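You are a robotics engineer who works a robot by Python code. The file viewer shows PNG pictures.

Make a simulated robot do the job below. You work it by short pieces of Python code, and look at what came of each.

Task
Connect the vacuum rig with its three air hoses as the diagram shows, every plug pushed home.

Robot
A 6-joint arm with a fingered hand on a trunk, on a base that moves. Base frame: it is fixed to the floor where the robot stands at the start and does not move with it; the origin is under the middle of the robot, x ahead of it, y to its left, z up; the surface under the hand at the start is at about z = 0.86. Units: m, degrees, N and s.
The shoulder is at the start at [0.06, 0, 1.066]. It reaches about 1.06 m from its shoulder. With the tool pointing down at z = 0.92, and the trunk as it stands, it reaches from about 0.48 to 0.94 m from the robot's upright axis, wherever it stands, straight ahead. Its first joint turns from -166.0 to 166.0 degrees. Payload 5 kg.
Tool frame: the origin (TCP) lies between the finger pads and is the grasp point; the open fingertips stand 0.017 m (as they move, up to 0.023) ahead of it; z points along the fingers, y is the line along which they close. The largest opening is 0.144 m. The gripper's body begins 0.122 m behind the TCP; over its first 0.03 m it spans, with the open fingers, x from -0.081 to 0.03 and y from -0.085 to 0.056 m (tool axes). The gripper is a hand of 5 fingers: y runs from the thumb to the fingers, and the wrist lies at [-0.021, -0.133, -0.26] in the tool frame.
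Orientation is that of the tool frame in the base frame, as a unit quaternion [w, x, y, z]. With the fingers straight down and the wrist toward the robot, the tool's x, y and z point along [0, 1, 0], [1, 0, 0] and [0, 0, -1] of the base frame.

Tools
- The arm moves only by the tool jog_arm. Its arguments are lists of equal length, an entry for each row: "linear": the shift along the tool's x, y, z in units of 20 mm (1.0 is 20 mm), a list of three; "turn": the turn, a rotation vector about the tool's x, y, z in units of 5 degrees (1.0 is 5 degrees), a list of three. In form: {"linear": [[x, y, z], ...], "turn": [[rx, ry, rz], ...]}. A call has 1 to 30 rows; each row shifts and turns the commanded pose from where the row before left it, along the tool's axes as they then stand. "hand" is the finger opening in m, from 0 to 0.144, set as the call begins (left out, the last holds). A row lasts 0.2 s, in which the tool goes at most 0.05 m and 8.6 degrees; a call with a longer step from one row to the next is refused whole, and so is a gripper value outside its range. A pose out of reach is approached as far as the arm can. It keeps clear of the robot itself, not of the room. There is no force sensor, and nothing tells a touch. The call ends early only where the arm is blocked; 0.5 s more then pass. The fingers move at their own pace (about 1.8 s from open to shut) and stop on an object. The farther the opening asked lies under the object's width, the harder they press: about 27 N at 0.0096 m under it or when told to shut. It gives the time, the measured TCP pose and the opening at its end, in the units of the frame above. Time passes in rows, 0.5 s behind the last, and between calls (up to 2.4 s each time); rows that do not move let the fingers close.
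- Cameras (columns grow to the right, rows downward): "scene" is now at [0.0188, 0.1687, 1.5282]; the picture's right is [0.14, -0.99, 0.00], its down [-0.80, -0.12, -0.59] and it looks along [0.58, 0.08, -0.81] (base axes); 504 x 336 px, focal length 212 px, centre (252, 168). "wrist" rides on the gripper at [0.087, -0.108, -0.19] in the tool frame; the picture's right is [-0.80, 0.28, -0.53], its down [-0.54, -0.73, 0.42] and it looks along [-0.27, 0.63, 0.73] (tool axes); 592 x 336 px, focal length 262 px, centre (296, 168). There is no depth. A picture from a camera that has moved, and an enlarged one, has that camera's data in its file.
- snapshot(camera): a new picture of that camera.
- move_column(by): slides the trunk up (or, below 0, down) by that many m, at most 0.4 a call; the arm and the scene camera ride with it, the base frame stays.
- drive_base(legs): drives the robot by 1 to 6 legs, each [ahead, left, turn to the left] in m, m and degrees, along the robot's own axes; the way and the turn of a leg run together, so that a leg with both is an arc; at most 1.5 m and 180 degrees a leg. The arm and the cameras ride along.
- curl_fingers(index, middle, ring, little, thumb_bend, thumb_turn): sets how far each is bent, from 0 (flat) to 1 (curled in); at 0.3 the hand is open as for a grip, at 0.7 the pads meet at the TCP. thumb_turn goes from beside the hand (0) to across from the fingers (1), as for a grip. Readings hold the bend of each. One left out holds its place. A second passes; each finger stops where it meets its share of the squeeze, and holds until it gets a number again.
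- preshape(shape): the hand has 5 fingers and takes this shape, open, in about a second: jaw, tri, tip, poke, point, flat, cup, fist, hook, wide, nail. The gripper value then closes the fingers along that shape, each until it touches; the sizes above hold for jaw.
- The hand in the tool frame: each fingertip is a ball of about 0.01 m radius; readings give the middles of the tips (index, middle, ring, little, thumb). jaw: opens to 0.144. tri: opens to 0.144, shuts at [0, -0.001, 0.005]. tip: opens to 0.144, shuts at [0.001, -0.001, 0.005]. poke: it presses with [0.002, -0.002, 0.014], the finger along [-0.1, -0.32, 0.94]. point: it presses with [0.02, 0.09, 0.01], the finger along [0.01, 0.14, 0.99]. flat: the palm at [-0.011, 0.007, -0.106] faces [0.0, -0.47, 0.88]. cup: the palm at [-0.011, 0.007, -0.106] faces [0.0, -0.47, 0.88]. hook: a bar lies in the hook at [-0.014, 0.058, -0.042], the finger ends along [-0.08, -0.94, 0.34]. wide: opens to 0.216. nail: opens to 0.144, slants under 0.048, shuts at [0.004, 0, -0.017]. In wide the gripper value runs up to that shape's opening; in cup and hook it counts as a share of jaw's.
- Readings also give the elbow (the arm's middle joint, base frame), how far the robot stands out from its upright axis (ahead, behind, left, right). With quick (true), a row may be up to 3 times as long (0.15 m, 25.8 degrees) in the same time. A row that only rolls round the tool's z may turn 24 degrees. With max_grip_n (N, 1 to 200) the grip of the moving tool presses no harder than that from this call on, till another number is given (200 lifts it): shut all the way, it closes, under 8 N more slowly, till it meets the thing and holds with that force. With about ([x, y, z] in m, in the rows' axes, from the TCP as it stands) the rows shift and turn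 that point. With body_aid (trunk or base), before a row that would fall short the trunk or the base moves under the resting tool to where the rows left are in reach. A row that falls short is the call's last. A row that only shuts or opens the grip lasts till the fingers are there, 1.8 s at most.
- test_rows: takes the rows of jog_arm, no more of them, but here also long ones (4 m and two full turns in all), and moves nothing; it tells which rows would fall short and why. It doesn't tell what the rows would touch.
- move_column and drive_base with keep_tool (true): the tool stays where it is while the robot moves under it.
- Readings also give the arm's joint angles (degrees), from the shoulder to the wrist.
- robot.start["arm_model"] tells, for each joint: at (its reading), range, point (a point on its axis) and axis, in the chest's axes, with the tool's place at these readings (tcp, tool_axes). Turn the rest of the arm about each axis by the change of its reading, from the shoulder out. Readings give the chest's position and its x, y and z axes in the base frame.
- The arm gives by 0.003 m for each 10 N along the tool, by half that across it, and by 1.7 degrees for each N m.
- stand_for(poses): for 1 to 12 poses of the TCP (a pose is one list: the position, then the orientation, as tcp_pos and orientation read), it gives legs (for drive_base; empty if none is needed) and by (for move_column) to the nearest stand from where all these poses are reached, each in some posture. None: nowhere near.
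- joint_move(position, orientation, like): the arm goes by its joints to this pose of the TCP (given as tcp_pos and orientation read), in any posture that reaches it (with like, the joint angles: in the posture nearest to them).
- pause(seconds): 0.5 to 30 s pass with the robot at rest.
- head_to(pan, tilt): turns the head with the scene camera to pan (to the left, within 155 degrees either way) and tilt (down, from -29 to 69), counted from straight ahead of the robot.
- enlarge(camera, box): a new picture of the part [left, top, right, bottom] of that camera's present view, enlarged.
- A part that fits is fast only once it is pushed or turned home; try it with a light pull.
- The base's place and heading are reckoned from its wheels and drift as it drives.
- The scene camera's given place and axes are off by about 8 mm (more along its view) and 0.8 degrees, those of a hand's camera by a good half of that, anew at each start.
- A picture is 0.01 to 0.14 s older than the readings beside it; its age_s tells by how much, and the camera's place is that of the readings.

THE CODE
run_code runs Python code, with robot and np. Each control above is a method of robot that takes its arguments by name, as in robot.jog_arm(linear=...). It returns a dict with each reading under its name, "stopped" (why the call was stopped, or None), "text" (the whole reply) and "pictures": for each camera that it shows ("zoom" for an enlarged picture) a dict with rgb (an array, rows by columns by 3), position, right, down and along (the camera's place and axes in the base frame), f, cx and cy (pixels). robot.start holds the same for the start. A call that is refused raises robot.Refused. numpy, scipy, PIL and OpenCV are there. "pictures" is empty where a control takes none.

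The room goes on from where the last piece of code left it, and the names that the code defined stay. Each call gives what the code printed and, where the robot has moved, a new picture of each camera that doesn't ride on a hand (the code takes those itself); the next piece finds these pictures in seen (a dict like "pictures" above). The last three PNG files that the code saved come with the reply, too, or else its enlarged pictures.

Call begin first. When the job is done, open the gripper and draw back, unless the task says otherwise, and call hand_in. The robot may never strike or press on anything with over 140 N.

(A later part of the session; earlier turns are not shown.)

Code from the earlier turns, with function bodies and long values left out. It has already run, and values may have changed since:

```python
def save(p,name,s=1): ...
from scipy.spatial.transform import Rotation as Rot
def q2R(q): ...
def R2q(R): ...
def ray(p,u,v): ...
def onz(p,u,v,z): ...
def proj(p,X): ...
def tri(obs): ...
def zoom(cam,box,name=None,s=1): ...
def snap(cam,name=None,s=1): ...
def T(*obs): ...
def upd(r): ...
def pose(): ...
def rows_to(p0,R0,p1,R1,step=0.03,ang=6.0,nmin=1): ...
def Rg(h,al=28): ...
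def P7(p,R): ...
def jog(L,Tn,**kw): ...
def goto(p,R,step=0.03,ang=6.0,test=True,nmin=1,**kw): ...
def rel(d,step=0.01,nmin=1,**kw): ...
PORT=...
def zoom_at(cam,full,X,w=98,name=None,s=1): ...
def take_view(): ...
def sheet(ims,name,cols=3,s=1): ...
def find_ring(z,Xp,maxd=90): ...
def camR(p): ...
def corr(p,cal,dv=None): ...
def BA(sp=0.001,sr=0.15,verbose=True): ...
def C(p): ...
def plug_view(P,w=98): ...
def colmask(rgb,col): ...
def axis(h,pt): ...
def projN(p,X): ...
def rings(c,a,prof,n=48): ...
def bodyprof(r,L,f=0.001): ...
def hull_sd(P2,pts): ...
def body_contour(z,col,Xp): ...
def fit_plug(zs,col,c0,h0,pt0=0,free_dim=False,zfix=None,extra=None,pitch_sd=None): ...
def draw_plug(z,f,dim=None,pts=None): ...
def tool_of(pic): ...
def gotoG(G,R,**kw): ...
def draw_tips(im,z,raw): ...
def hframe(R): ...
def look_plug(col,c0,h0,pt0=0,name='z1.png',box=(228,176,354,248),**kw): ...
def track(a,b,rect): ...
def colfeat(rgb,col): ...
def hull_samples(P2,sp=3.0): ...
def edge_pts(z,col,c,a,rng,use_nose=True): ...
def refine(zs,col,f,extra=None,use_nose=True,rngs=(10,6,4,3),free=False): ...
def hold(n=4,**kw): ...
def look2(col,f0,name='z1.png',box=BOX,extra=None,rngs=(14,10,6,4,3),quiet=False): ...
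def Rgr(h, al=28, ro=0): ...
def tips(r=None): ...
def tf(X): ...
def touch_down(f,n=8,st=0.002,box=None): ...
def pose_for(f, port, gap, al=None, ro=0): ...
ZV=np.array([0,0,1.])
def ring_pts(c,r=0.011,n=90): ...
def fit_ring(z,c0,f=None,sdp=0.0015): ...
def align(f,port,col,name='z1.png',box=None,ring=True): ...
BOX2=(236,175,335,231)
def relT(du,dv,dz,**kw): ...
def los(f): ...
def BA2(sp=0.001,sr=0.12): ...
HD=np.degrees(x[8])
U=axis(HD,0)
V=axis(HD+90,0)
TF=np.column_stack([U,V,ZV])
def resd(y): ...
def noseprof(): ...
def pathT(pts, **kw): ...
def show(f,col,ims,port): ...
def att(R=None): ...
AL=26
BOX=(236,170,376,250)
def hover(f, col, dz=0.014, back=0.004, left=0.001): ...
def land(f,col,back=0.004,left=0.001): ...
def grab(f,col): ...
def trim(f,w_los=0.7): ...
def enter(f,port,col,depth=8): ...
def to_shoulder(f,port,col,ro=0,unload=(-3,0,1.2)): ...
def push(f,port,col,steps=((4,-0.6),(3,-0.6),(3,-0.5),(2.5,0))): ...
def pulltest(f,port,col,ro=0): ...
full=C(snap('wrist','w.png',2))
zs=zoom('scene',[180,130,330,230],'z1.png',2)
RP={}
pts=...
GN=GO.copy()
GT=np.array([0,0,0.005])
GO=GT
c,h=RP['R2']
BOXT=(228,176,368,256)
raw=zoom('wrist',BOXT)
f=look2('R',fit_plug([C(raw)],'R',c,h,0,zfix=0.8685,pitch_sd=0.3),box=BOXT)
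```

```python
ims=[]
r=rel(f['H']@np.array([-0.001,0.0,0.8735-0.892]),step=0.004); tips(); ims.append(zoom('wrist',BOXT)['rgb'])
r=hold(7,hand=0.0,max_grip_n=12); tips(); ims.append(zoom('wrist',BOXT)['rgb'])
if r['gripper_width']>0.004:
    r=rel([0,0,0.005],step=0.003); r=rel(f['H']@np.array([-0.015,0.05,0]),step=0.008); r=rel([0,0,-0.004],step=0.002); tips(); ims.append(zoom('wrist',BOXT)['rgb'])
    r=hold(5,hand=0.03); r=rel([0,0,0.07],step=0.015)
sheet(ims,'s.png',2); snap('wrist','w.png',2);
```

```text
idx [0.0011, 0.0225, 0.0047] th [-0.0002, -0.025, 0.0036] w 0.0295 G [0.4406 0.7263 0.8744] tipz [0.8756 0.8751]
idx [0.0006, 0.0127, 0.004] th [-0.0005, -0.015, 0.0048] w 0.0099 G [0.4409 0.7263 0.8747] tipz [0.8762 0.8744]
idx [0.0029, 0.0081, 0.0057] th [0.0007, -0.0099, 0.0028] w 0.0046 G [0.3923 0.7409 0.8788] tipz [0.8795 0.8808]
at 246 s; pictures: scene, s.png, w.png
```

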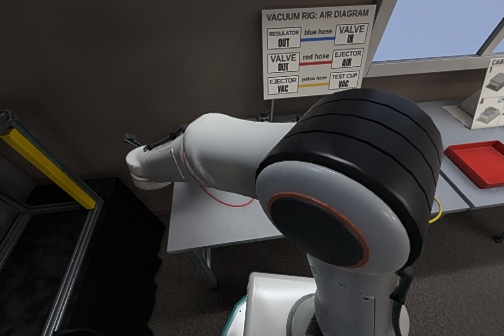

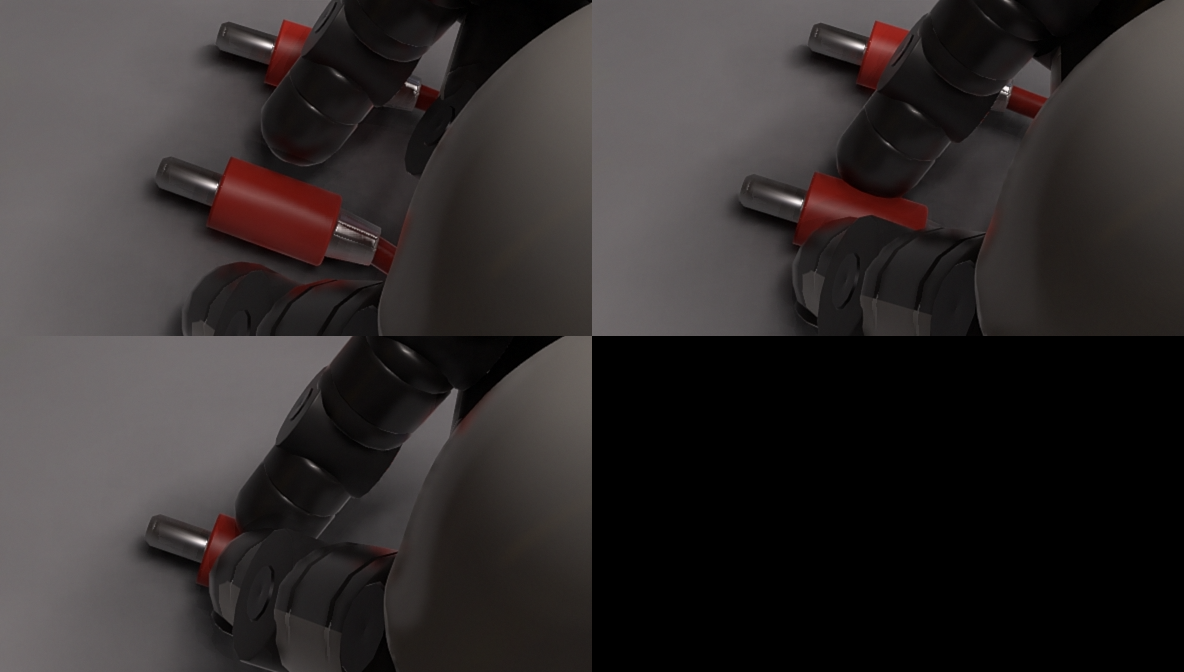

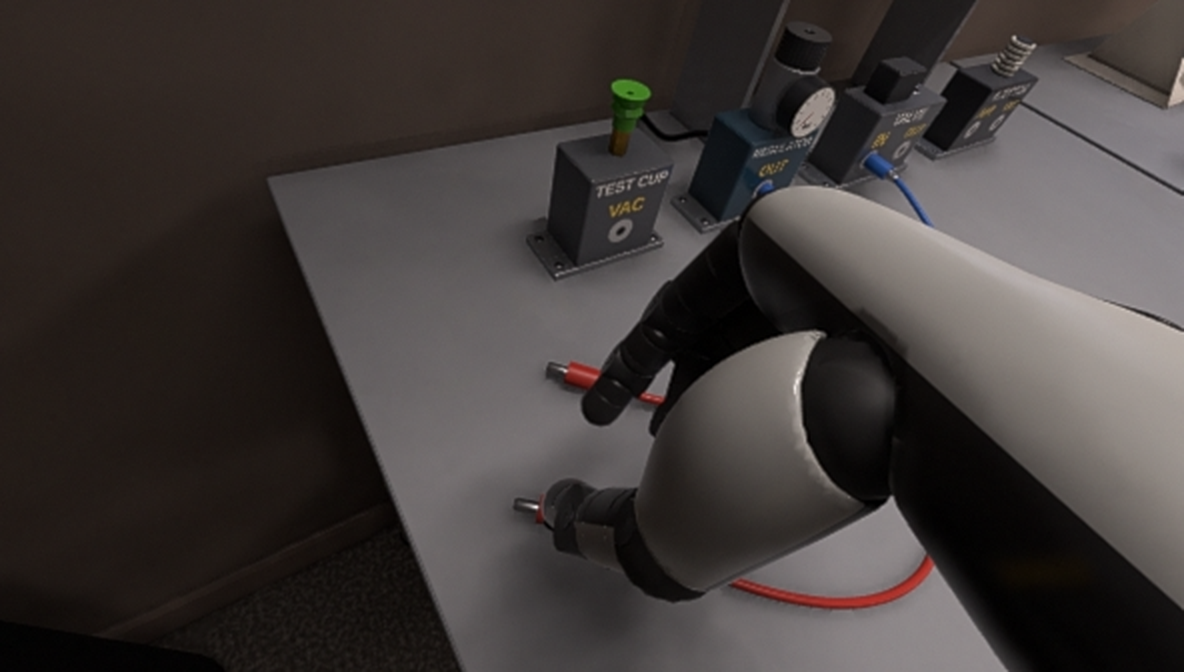

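```python
r=upd(robot.preshape(shape='nail')); GO=GN; r=hold(7,hand=0.032)
def approach(c,h,col):
    gotoG(c-0.004*axis(h,0)+[0,0,0.07],Rgr(h,AL),step=0.02)
    gotoG(c-0.004*axis(h,0)+[0,0,0.03],Rgr(h,AL),step=0.012); tips()
    snap('wrist','w.png',2)
    raw=zoom('wrist',BOX); f0=fit_plug([C(raw)],col,c,h,0,zfix=0.8685,pitch_sd=0.3)
    return look2(col,f0,box=BOX)
f=approach(*RP['R1'],'R')
```

```text
idx [0.0035, 0.0252, -0.0166] th [0.0022, -0.027, -0.0177] w 0.031 G [0.4771 0.6987 0.8995] tipz [0.8991 0.8996]
plug [0.4789 0.7025 0.8706] h 58.1 pt -0.1 err 0.03 off mm [  3.3   0.9 -28.8] dh -0.2 G [0.478  0.6992 0.8994] sd [0.3 0.1 0.6 0.3 0.6]
at 254 s; pictures: scene, w.png, z1.png
```

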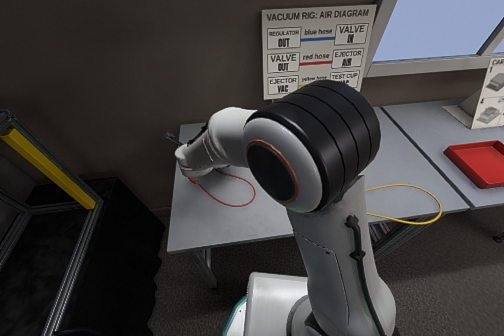

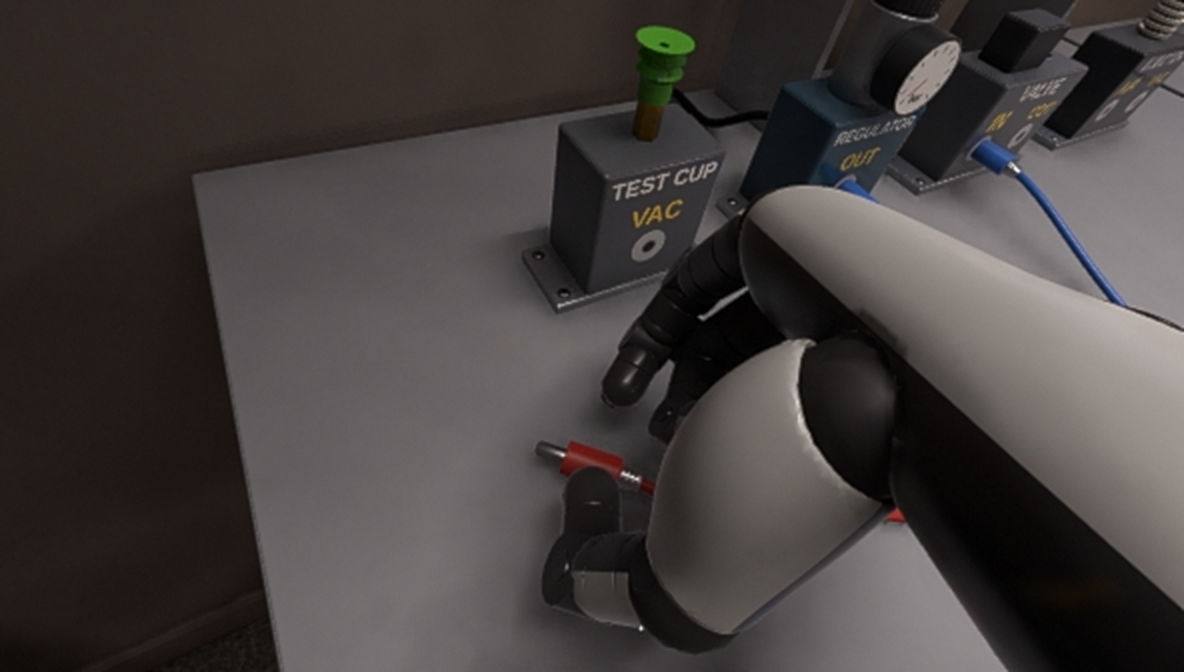

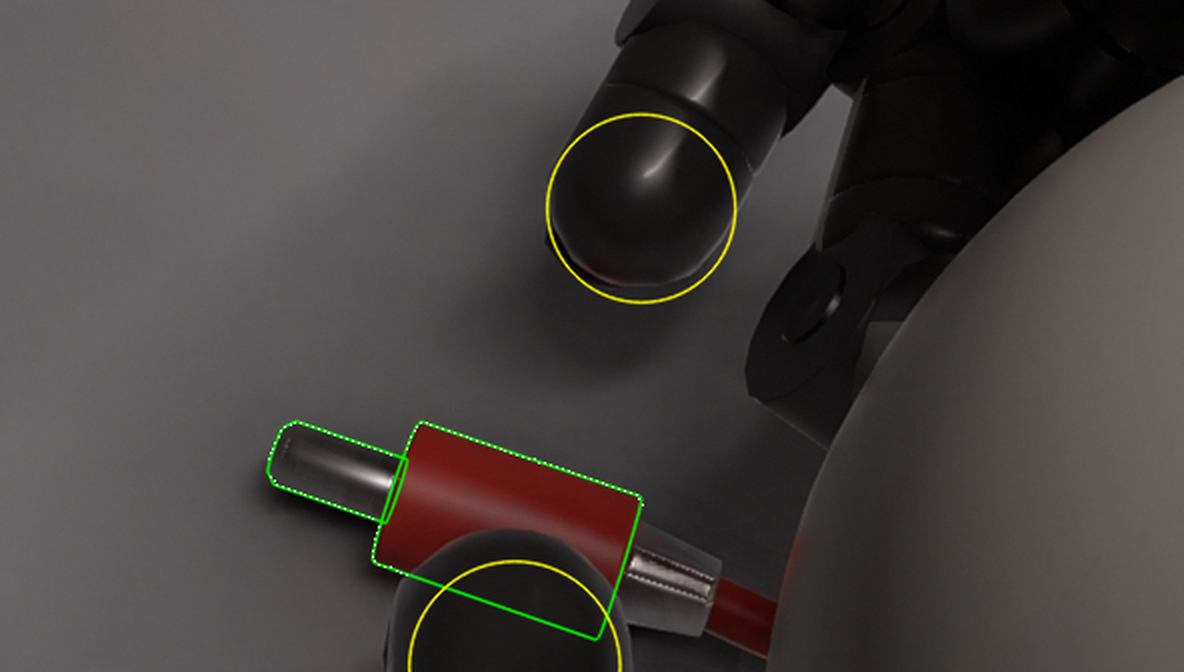

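```python
f=hover(f,'R'); f=land(f,'R'); f=grab(f,'R')
```

```text
idx [0.0035, 0.0252, -0.0166] th [0.0022, -0.027, -0.0177] w 0.031 G [0.4792 0.6973 0.8805] tipz [0.8801 0.8806]
plug [0.4782 0.7009 0.8701] h 58.2 pt -0.2 err 0.11 off mm [  2.2   3.2 -11.3] dh -0.1 G [0.4797 0.6973 0.8814] sd [0.1 0.1 0.3 0.3 0.5]
off [  2.2169   2.382  -12.8628]
idx [0.0035, 0.0252, -0.0166] th [0.0025, -0.027, -0.0174] w 0.0315 G [0.4769 0.6979 0.8711] tipz [0.8707 0.8711]
plug [0.4786 0.7017 0.8698] h 57.8 pt -0.7 err 0.21 off mm [ 3.5  1.6 -1.3] dh -0.4 G [0.4782 0.6979 0.8711] sd [0.1 0.  0.2 0.2 0.4]
idx [0.0057, 0.0118, -0.0161] th [0.004, -0.0178, -0.0187] w 0.0086 G [0.4768 0.6981 0.8705] tipz [0.8706 0.8723]
idx [0.0053, 0.0128, -0.0156] th [0.0029, -0.0179, -0.0175] w 0.0083 G [0.4769 0.6982 0.8937] tipz [0.8932 0.8939]
plug [0.4787 0.7032 0.8901] h 61.8 pt 0.4 err 0.23 off mm [ 3.7  2.  -2.1] dh 3.6 G [0.4785 0.699  0.8921] sd [0.1 0.  0.2 0.2 0.3]
at 261 s; pictures: scene, z2.png, z1.png
```

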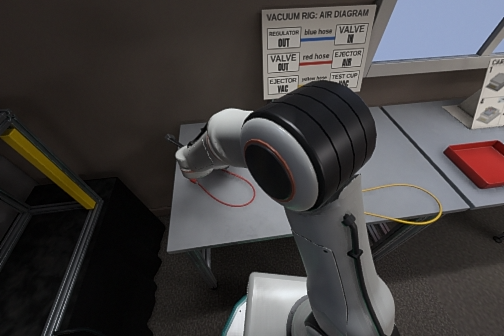

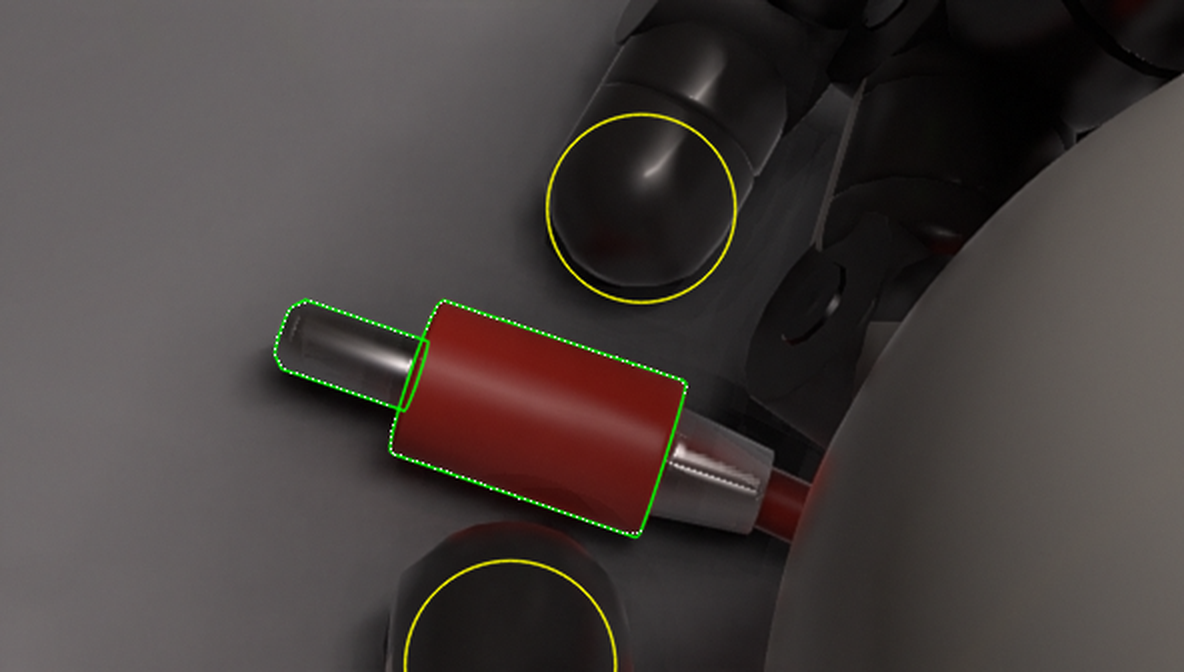

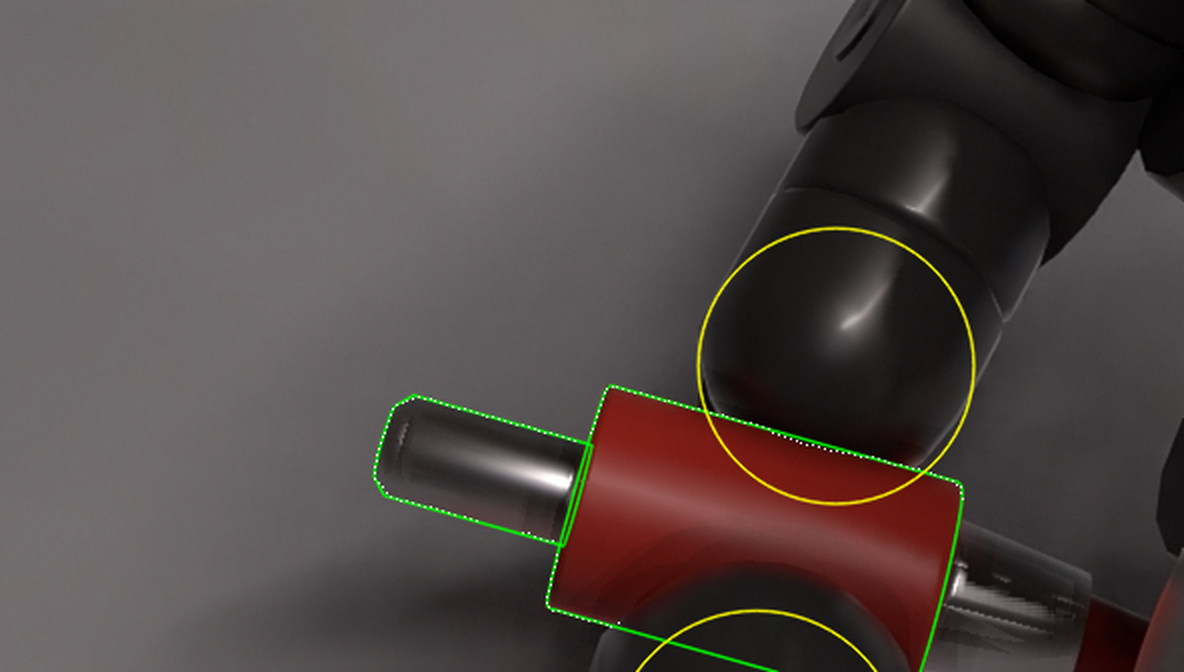

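```python
def TW(u,v,z): X=PORT['reg']+U*u+V*v; X[2]=z; return X
r=gotoG(TW(-0.10,0.13,0.945),Rgr(14,AL),step=0.012,ang=4); tips()
r=gotoG(TW(-0.10,-0.14,0.95),Rgr(0,AL),step=0.015,ang=4); tips(); snap('scene','z2.png',2)
r=gotoG(TW(-0.075,-0.37,0.92),Rgr(10,AL),step=0.015,ang=4); tips()
f=look2('R',f,box=BOX2,rngs=(20,14,10,6,4,3)); zoom('scene',[180,120,330,220],'z3.png',2);
```

```text
idx [0.0044, 0.0126, -0.0154] th [0.0044, -0.0184, -0.0184] w 0.0084 G [0.4993 0.5886 0.9449] tipz [0.9439 0.9465]
idx [0.0044, 0.0126, -0.0154] th [0.0044, -0.0184, -0.0184] w 0.0084 G [0.5627 0.3265 0.9495] tipz [0.9484 0.9512]
idx [0.0044, 0.0126, -0.0154] th [0.0044, -0.0184, -0.0184] w 0.0082 G [0.6459 0.1116 0.92  ] tipz [0.919  0.9217]
plug [0.6502 0.1131 0.9155] h 10.7 pt 0.6 err 0.22 off mm [ 4.2  1.4 -3.6] dh 1.0 G [0.6463 0.111  0.9191] sd [0.1 0.1 0.2 0.2 0.3]
at 273 s; pictures: scene, z2.png, z1.png, z3.png
```

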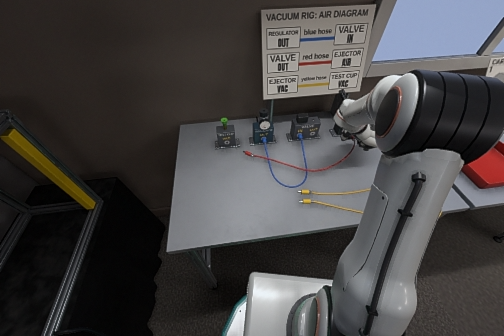

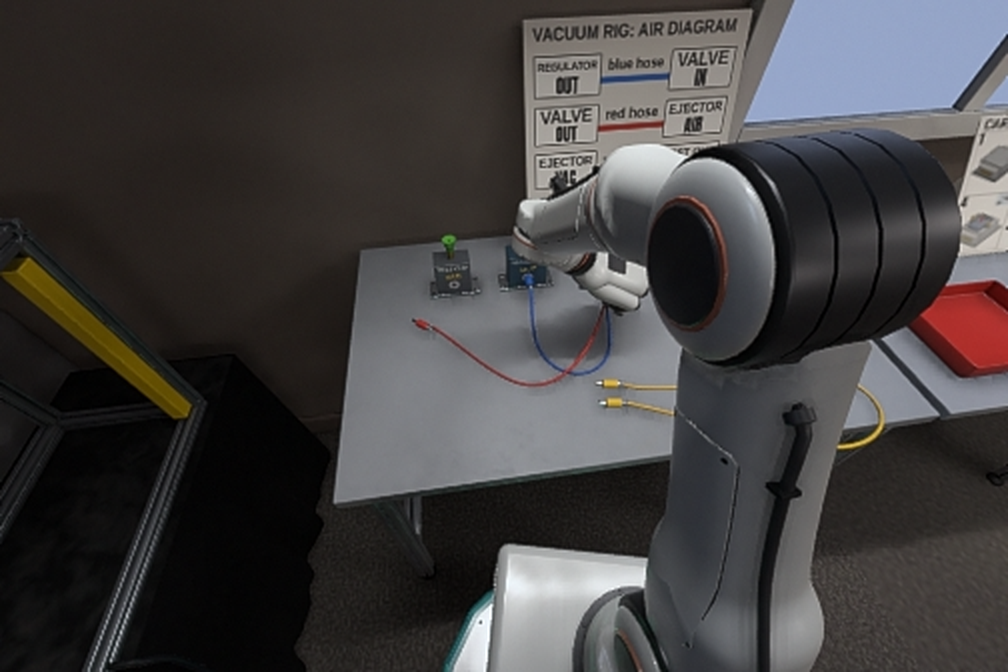

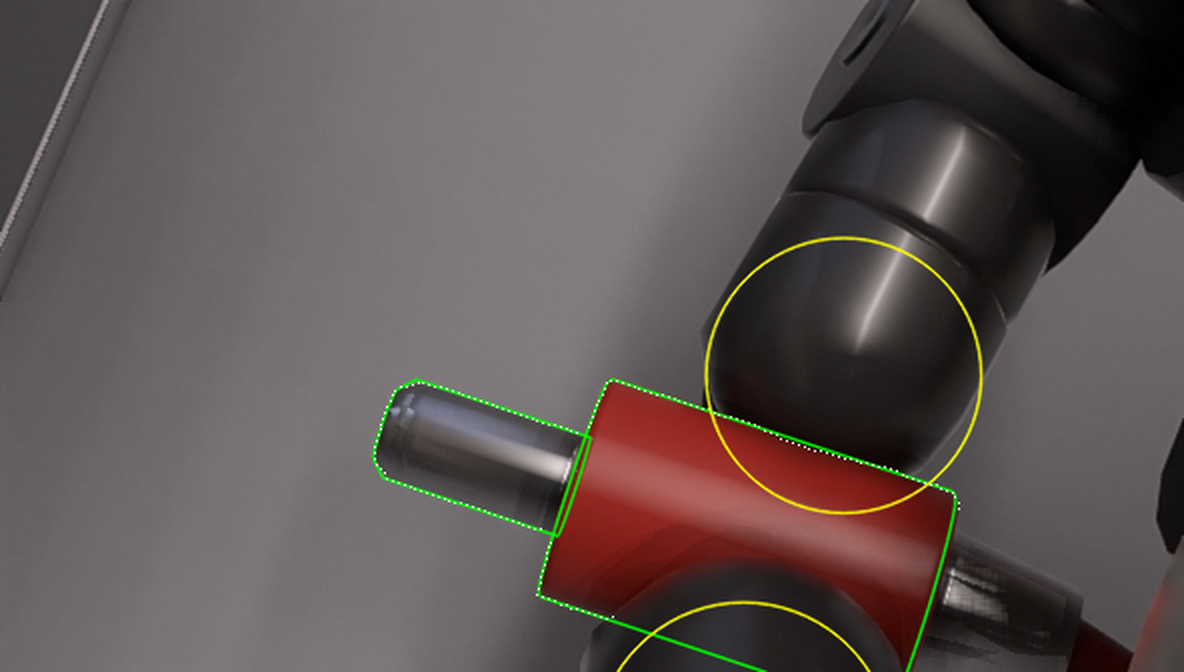

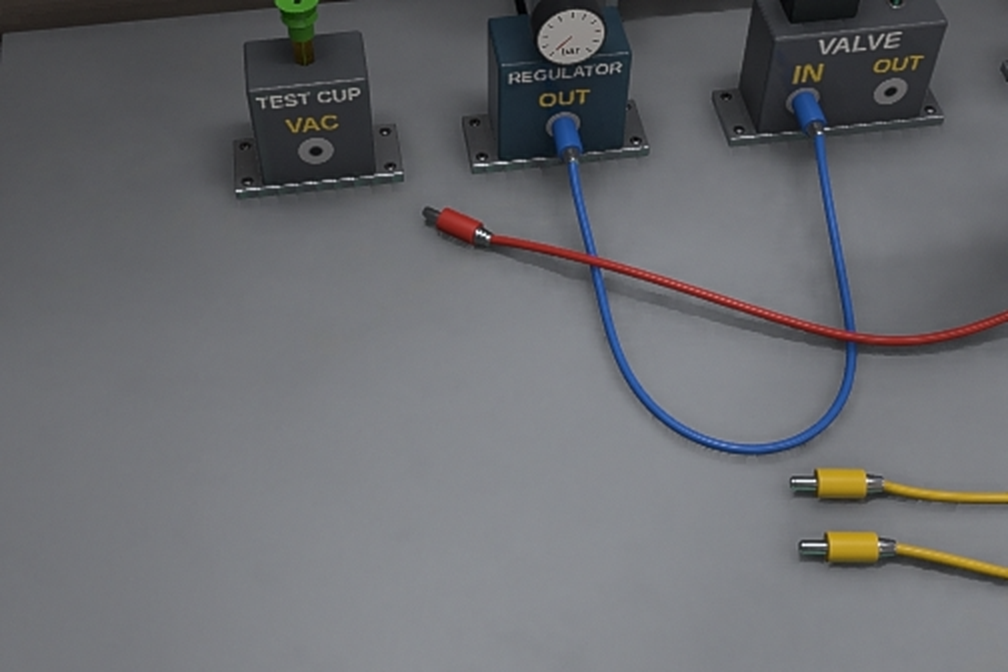

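```python
p,R=pose_for(f,'air',0.02); r=goto(p,R,step=0.008,ang=3); tips()
f=look2('R',f,box=BOX2,name=None,rngs=(20,14,10,6,4,3))
BOX3=(226,172,325,228)
snap('wrist','w.png',2); f=align(f,'air','R',box=BOX3,name='z2.png'); los(f)
```

```text
idx [0.0044, 0.0126, -0.0154] th [0.0044, -0.0184, -0.0184] w 0.0082 G [0.6683 0.1148 0.9004] tipz [0.8993 0.9021]
plug [0.6715 0.1173 0.8966] h 14.2 pt 0.3 err 0.25 off mm [ 4.1  1.6 -3.5] dh 0.7 G [0.6679 0.1148 0.9002] sd [0.1 0.1 0.3 0.2 0.3]
plug [0.6716 0.1176 0.8967] h 13.9 pt 0.4 err 0.24 off mm [ 4.1  1.8 -3.3] dh 0.5 G [0.668  0.1149 0.9   ] sd [0.1 0.1 0.2 0.2 0.3]
tip-port by arm (u,v,z) mm [-20.6   0.5   0.8]
tip-ring by picture mm [-19.4   1.5   0.8] ring-port [-1.3 -1.1  0. ] score 15.0 sd [0.1 0.2 0.4]
perp: pic 1.0 arm 0.0 | along LOS: pic 1.4 arm 1.0
at 275 s; pictures: scene, w.png, z2.png
```

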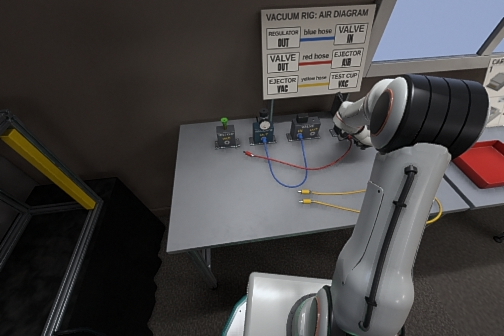

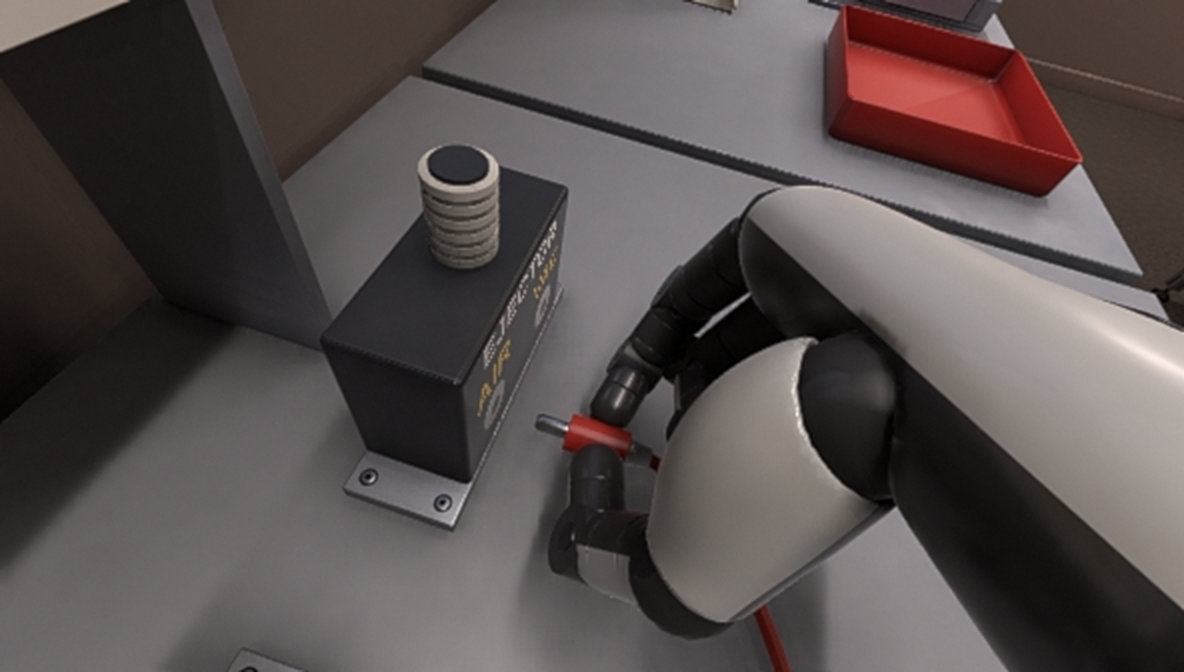

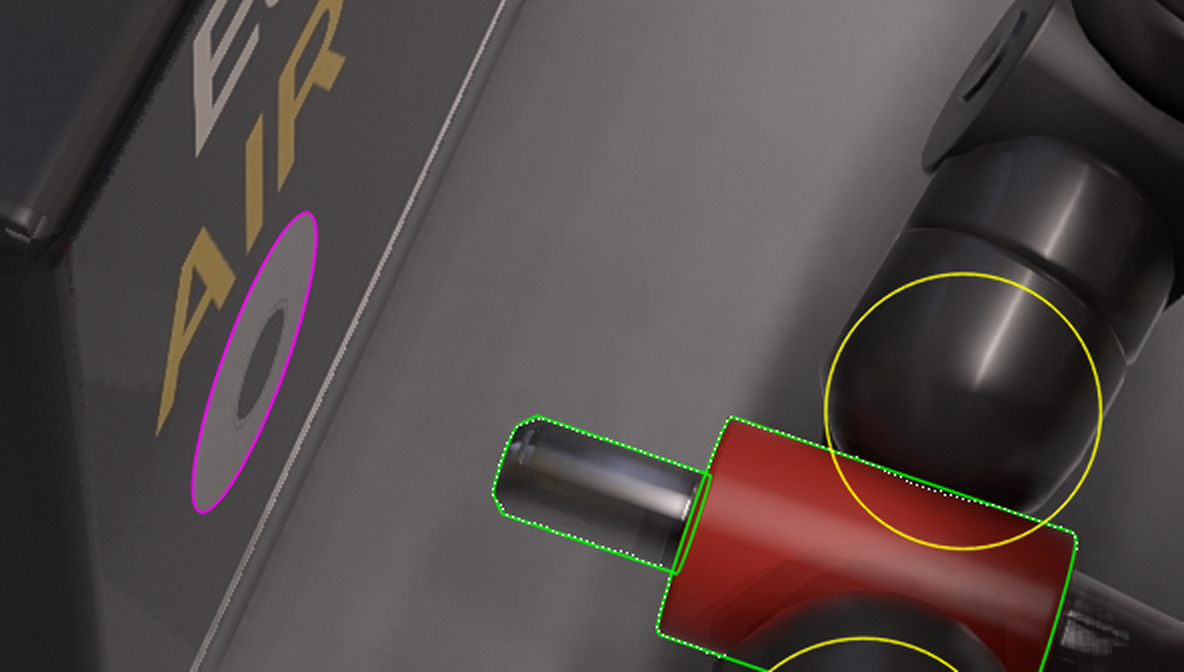

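```python
f=enter(f,'air','R')
```

```text
perp: pic 1.0 arm 0.0 | along LOS: pic 1.4 arm 1.0
plug [0.6837 0.1205 0.8954] h 13.6 pt 1.8 err 0.26 off mm [ 4.2  1.8 -4. ] dh 0.2 G [0.6801 0.1178 0.8994] sd [0.1 0.1 0.2 0.2 0.3]
tip-port by arm (u,v,z) mm [-8.2  0.2  0.2]
tip-ring by picture mm [-9.8  0.3  1.2] ring-port [ 1.6 -0.1 -0.9] score 15.0 sd [0.1 0.3 0.5]
perp: pic -0.3 arm 0.0 | along LOS: pic 1.2 arm 0.3
plug [0.6875 0.1222 0.895 ] h 14.5 pt 3.4 err 0.24 off mm [ 4.2  2.2 -4.7] dh 1.1 G [0.6839 0.1191 0.8997] sd [0.  0.1 0.2 0.1 0.3]
tip-port by arm (u,v,z) mm [-4.1  1.3  0.6]
tip-ring by picture mm [-2.1  1.2 -0.1] ring-port [-2.   0.2  0.6] score 14.7 sd [0.1 0.3 0.6]
perp: pic 1.1 arm 0.9 | along LOS: pic 0.5 arm 1.1
idx [0.0051, 0.0121, -0.0158] th [0.0026, -0.0182, -0.0179] w 0.0071 G [0.6902 0.1182 0.8992] tipz [0.8988 0.8996]
plug [0.6945 0.1218 0.8939] h 13.7 pt 3.5 err 0.24 off mm [ 4.1  2.4 -4.5] dh 0.2 G [0.6911 0.1186 0.8983] sd [0.  0.1 0.2 0.1 0.3]
tip-port by arm (u,v,z) mm [ 2.6 -1.2 -0.5]
depth approx 4.6
at 281 s; pictures: scene, z1.png, z2.png
```

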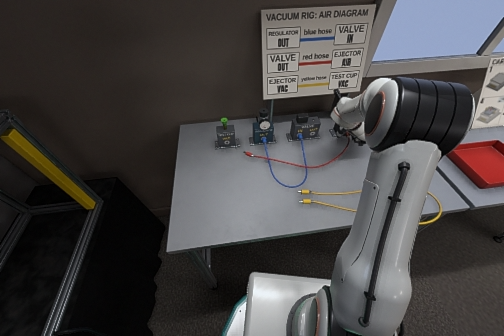

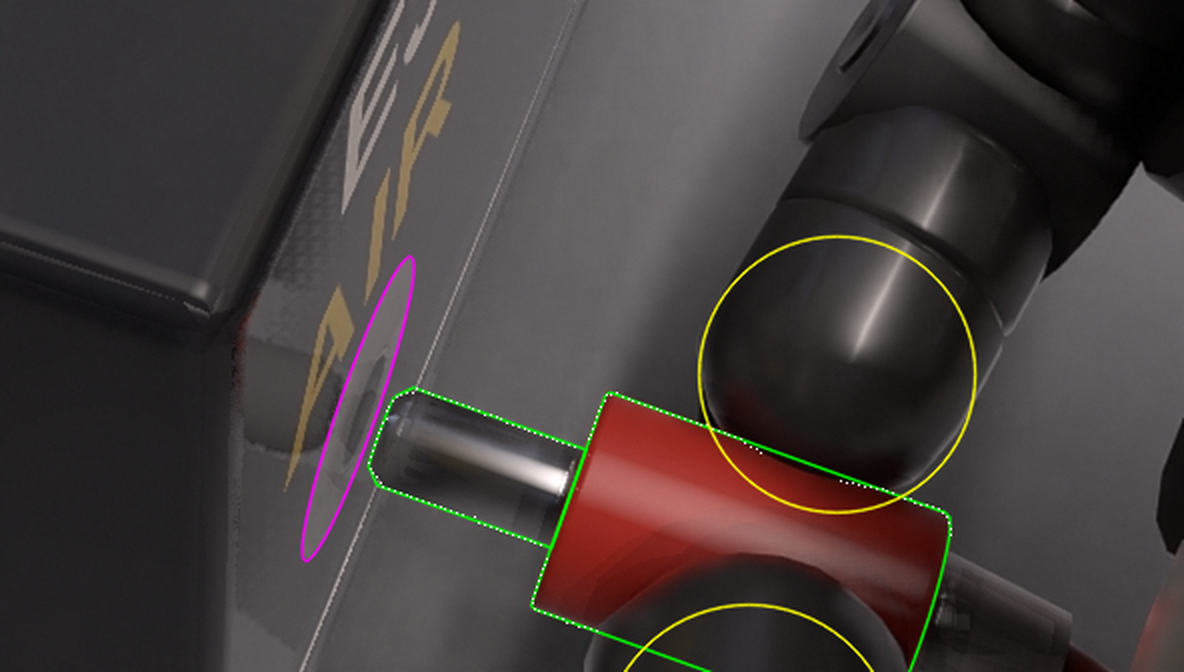

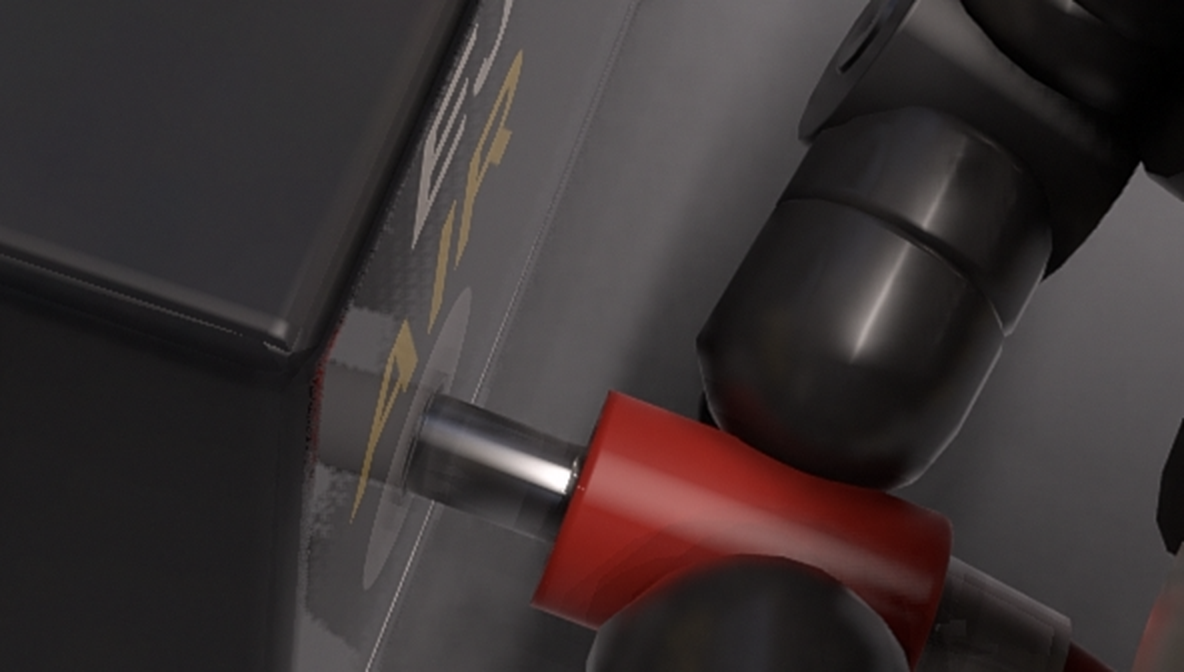

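```python
ims=[]
for du,dz in ((5,0),(3,-0.3),(2,-0.4)):
    r=relT(du,0,dz,step=0.0018); tips(); f=show(f,'R',ims,'air')
sheet(ims,'s.png',2,1.3)
```

```text
idx [0.0051, 0.0121, -0.0158] th [0.0026, -0.0169, -0.0181] w 0.0072 G [0.6928 0.1202 0.8988] tipz [0.8984 0.8994]
plug [0.6983 0.1241 0.8961] h 14.6 pt 3.1 err 0.22 off mm [ 3.4  2.4 -3.6] dh 1.0 G [0.6956 0.121  0.8997] sd [0.1 0.2 0.3 0.5 0.9]
   body front [-7.1  0.3  0.1]
idx [0.0051, 0.0121, -0.0158] th [0.0026, -0.0169, -0.0181] w 0.0069 G [0.6954 0.1201 0.8997] tipz [0.8993 0.9003]
plug [0.6994 0.123  0.8964] h 15.2 pt 2.7 err 0.24 off mm [ 3.2  2.2 -4.1] dh 1.7 G [0.6968 0.1201 0.9004] sd [0.1 0.1 0.3 0.4 0.7]
   body front [-6.3 -1.1  0.4]
idx [0.0051, 0.0121, -0.0158] th [0.0017, -0.017, -0.0183] w 0.0069 G [0.696  0.1201 0.8998] tipz [0.8994 0.9002]
plug [0.6998 0.1232 0.8968] h 15.3 pt 2.5 err 0.24 off mm [ 2.7  2.3 -3.7] dh 1.8 G [0.6976 0.1204 0.9005] sd [0.  0.2 0.3 0.3 0.6]
   body front [-5.8 -0.9  0.8]
at 284 s; pictures: scene, s.png
```

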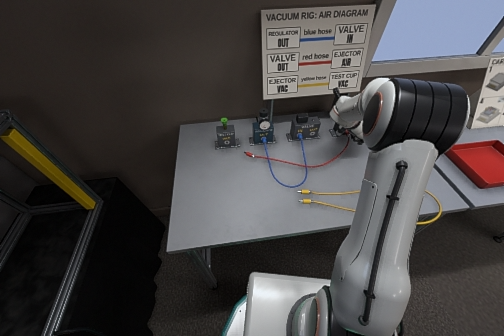

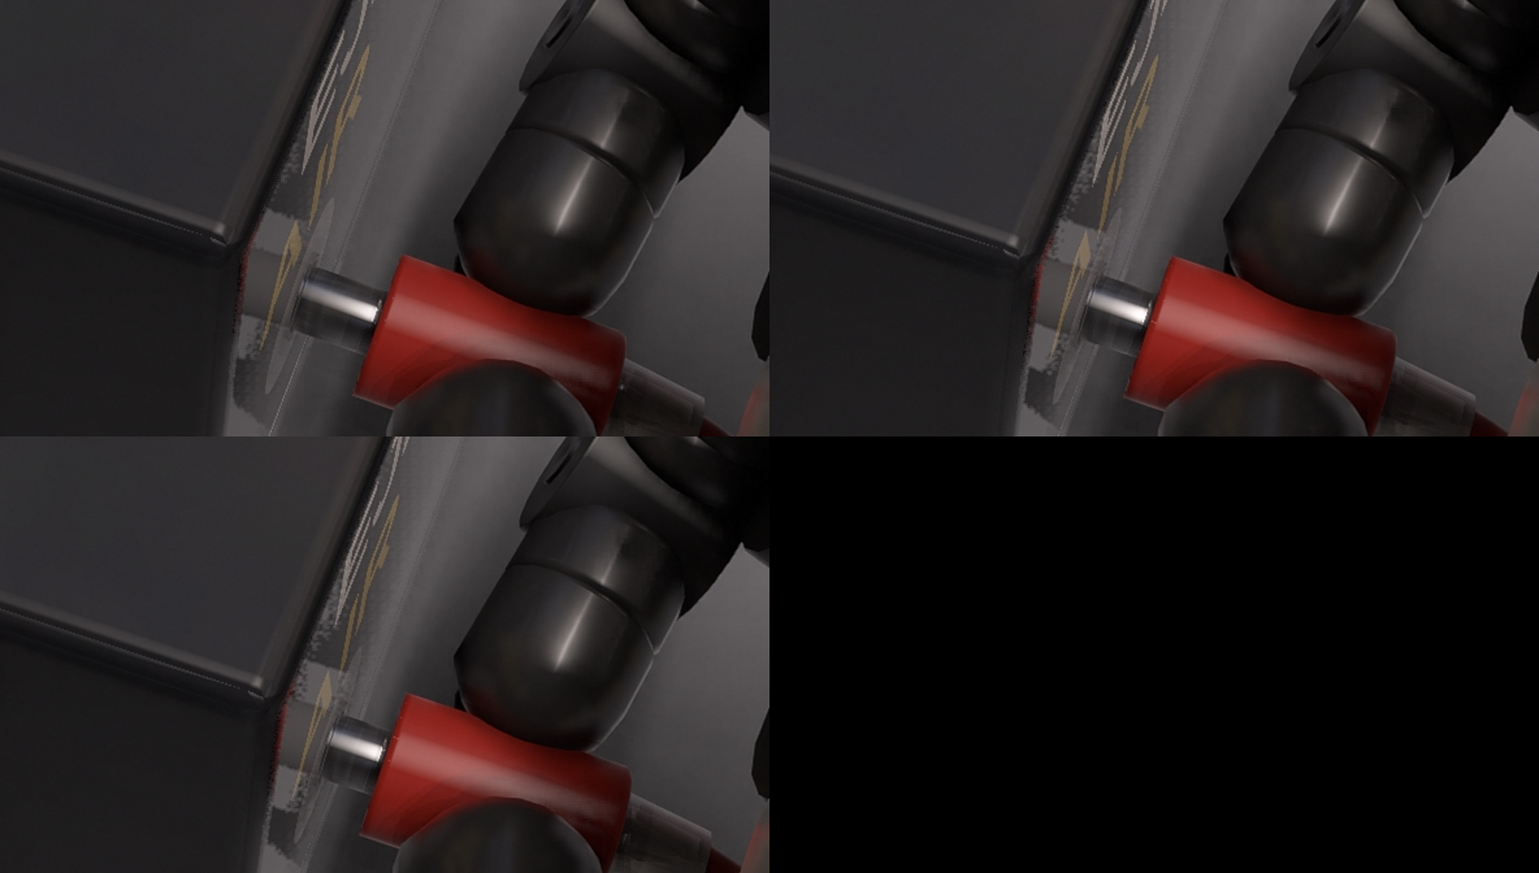

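```python
r=relT(2,0,-0.5,step=0.0015)
f=to_shoulder(f,'air','R',unload=(-4,0,1.2))
```

```text
plug [0.7001 0.1237 0.8963] h 14.4 pt 2.4 err 0.29 off mm [ 0.8  3.1 -3.4] dh 0.9 G [0.7    0.1205 0.8997] sd [0.  0.1 0.3 0.2 0.4]
   body front [-5.4 -0.5  0.3]
plug [0.7006 0.1239 0.8962] h 14.3 pt 2.4 err 0.17 off mm [20.4  0.8 -0.3] dh 0.8 G [0.6809 0.1185 0.8965] sd [0.1 0.1 0.2 0.2 0.4]
   body front [-4.9 -0.4  0.2]
residual [ 0.3836 -0.9636  0.4728]
idx [0.0057, 0.0101, -0.0156] th [0.0023, -0.0157, -0.0182] w 0.0017 G [0.6796 0.1186 0.897 ] tipz [0.8967 0.8975]
plug [0.6991 0.1231 0.896 ] h 14.1 pt 1.8 err 0.23 off mm [20.9  1.5 -0.1] dh 0.7 G [0.6791 0.1167 0.896 ] sd [0.1 0.1 0.2 0.3 0.6]
   body front [-6.5 -0.9 -0. ]
at 292 s; pictures: scene, s.png
```

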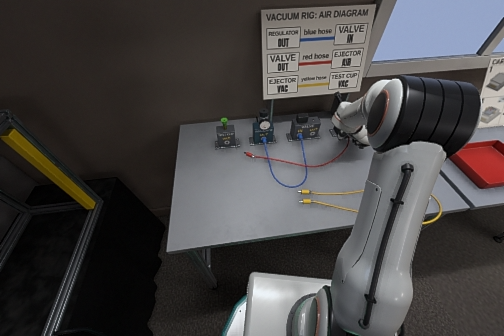

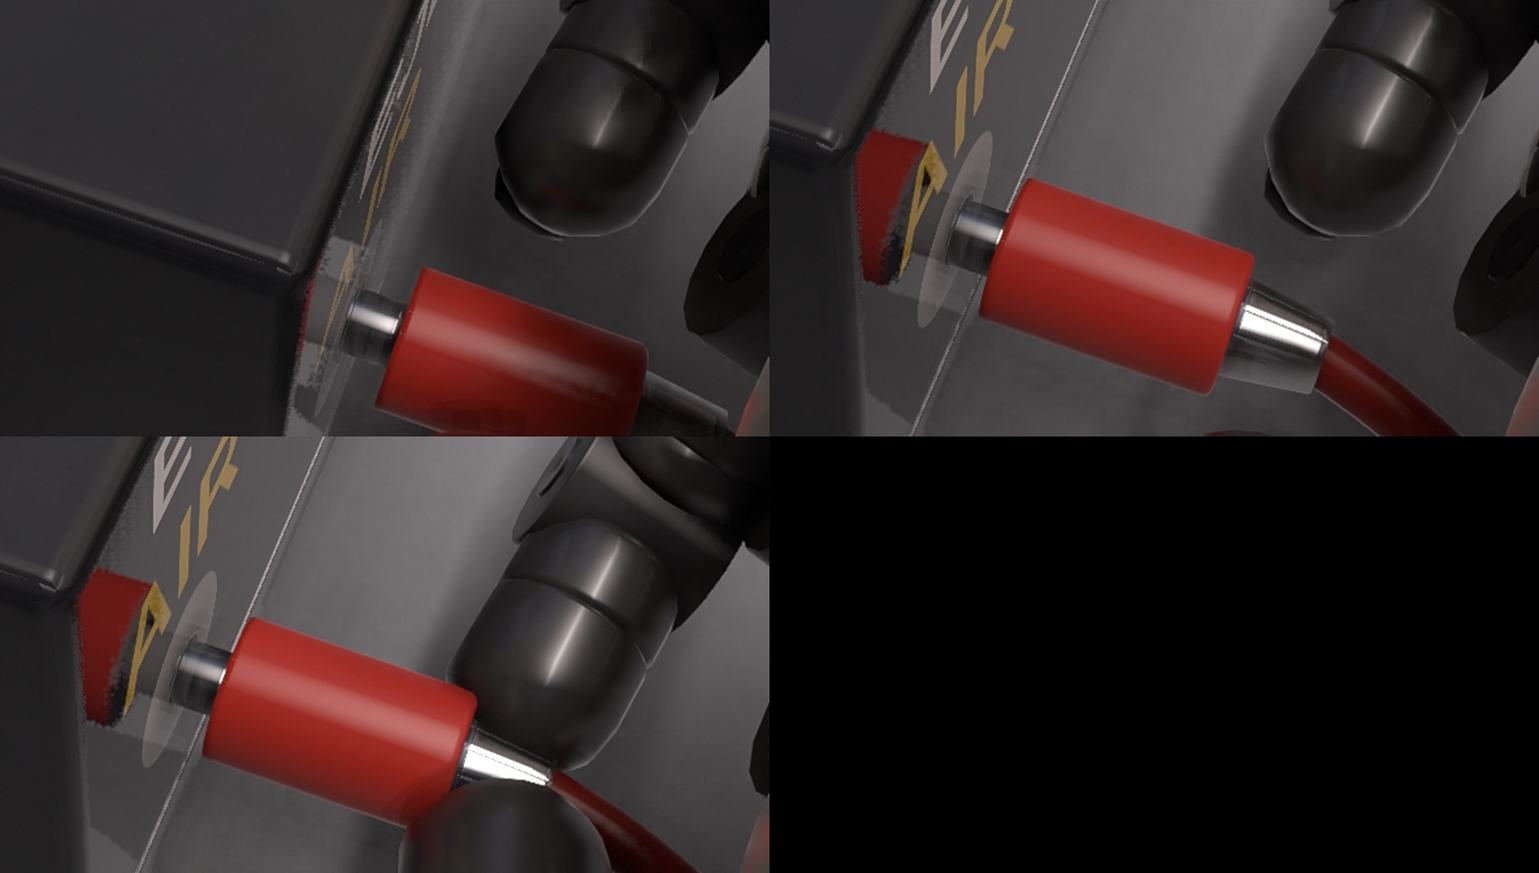

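```python
f=push(f,'air','R',steps=((5,-0.6),(3,-0.6),(3,-0.5),(3,0)))
```

```text
plug [0.6994 0.1236 0.8961] h 14.4 pt 2.1 err 0.23 off mm [20.5  1.8  0.7] dh 1.2 G [0.6799 0.1171 0.8954] sd [0.1 0.1 0.2 0.3 0.6]
   body front [-6.1 -0.5  0.1]
plug [0.7041 0.1249 0.896 ] h 15.5 pt 1.8 err 0.20 off mm [20.7  2.3  1.1] dh 2.2 G [0.6845 0.118  0.8949] sd [0.1 0.1 0.2 0.3 0.5]
   body front [-1.2 -0.3  0. ]
plug [0.7061 0.1243 0.8976] h 15.4 pt 2.7 err 0.22 off mm [20.6  2.2  1.3] dh 2.2 G [0.6865 0.1175 0.8963] sd [0.1 0.1 0.2 0.3 0.5]
   body front [ 0.6 -1.4  1.6]
plug [0.7062 0.1242 0.8977] h 15.5 pt 2.2 err 0.18 off mm [20.4  2.3  1.3] dh 2.5 G [0.6868 0.1174 0.8964] sd [0.1 0.1 0.2 0.3 0.5]
   body front [ 0.6 -1.5  1.7]
idx [0.0061, 0.0099, -0.0153] th [0.0024, -0.0146, -0.0179] w 0.0013 G [0.6841 0.1177 0.8957] tipz [0.8953 0.8961]
at 296 s; pictures: scene, s.png
```

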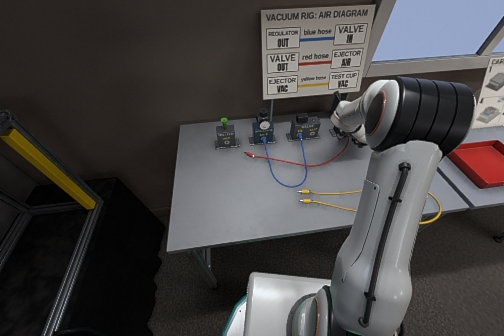

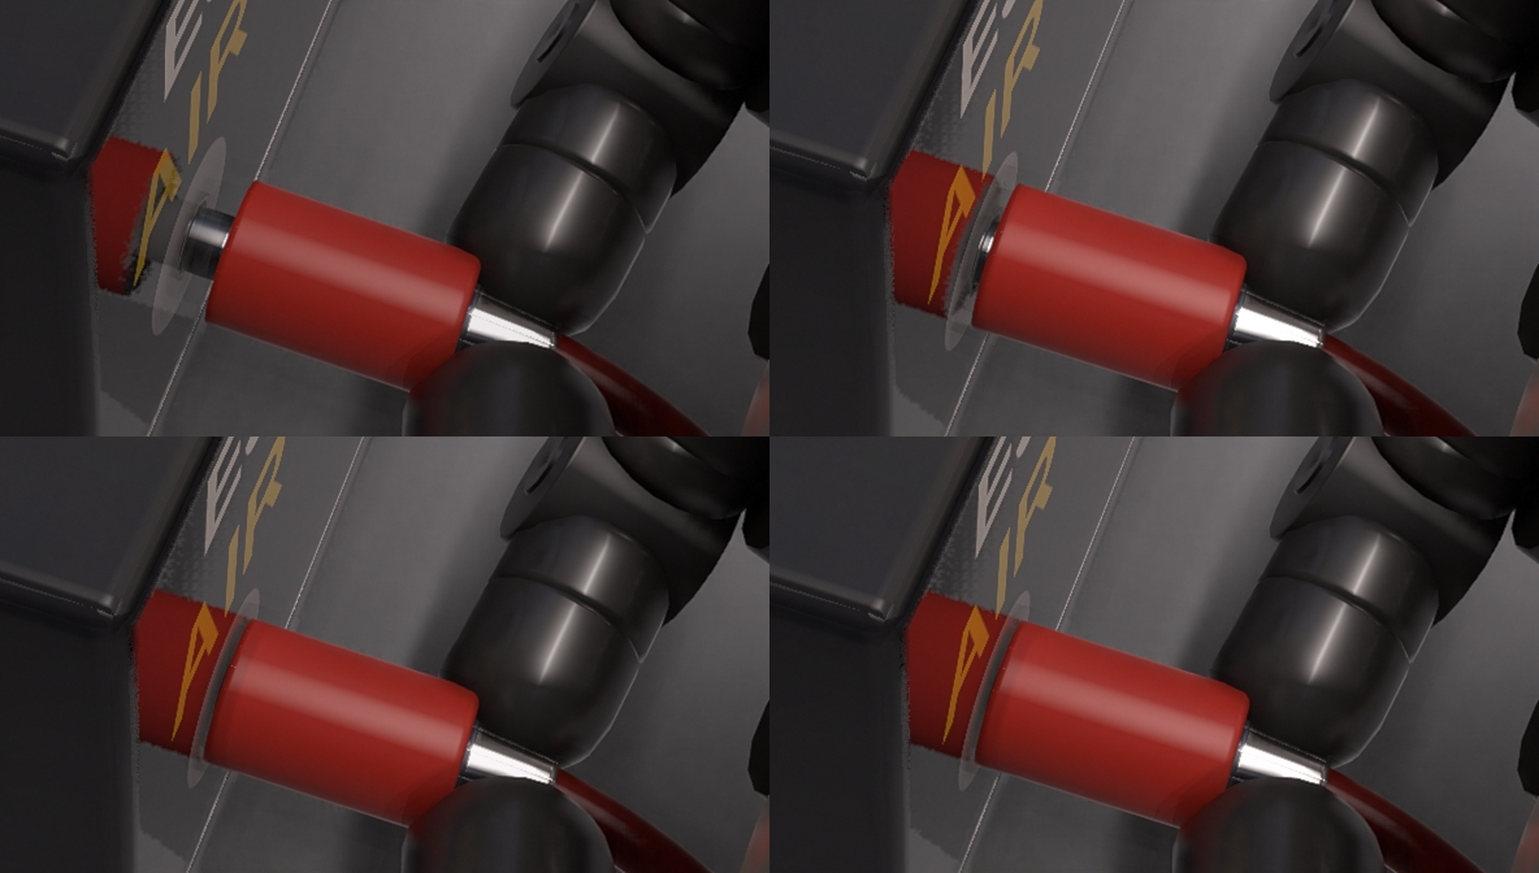

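```python
ims=[]
relT(-8,0,1.6,step=0.002); hold(5,hand=0.028); f=show(f,'R',ims,'air')
f=pulltest(f,'air','R')
```

```text
plug [0.7059 0.1256 0.8977] h 21.2 pt 10.7 err 0.40 off mm [19.4  1.1 -0.2] dh 7.7 G [0.6873 0.1199 0.8979] sd [0.1 0.1 0.2 0.4 0.6]
   body front [ 0.7 -0.1  1.7]
plug [0.7054 0.125  0.8962] h 14.9 pt -0.5 err 0.23 off mm [6.7 2.5 0.5] dh 1.4 G [0.6994 0.121  0.8957] sd [0.  0.1 0.2 0.3 0.5]
   body front [ 0.1 -0.6  0.2]
idx [0.005, 0.0134, -0.0154] th [0.003, -0.0183, -0.0181] w 0.0085 G [0.698  0.1208 0.898 ] tipz [0.8973 0.8987]
plug [0.7052 0.1248 0.8964] h 15.1 pt -0.5 err 0.27 off mm [6.7 2.3 0.9] dh 1.6 G [0.6992 0.1211 0.8955] sd [0.1 0.1 0.2 0.3 0.5]
   body front [-0.2 -0.7  0.4]
plug [0.7061 0.1259 0.8985] h 13.6 pt -0.7 err 0.25 off mm [7.5 2.  0.6] dh -0.1 G [0.6993 0.1222 0.8979] sd [0.1 0.1 0.2 0.3 0.5]
   body front [1.  0.1 2.5]
plug [0.7045 0.1255 0.8989] h 14.2 pt -0.4 err 0.23 off mm [6.3 2.4 1.3] dh 0.6 G [0.699  0.1216 0.8976] sd [0.1 0.1 0.2 0.3 0.5]
   body front [-0.6  0.1  2.9]
at 308 s; pictures: scene, s.png
```

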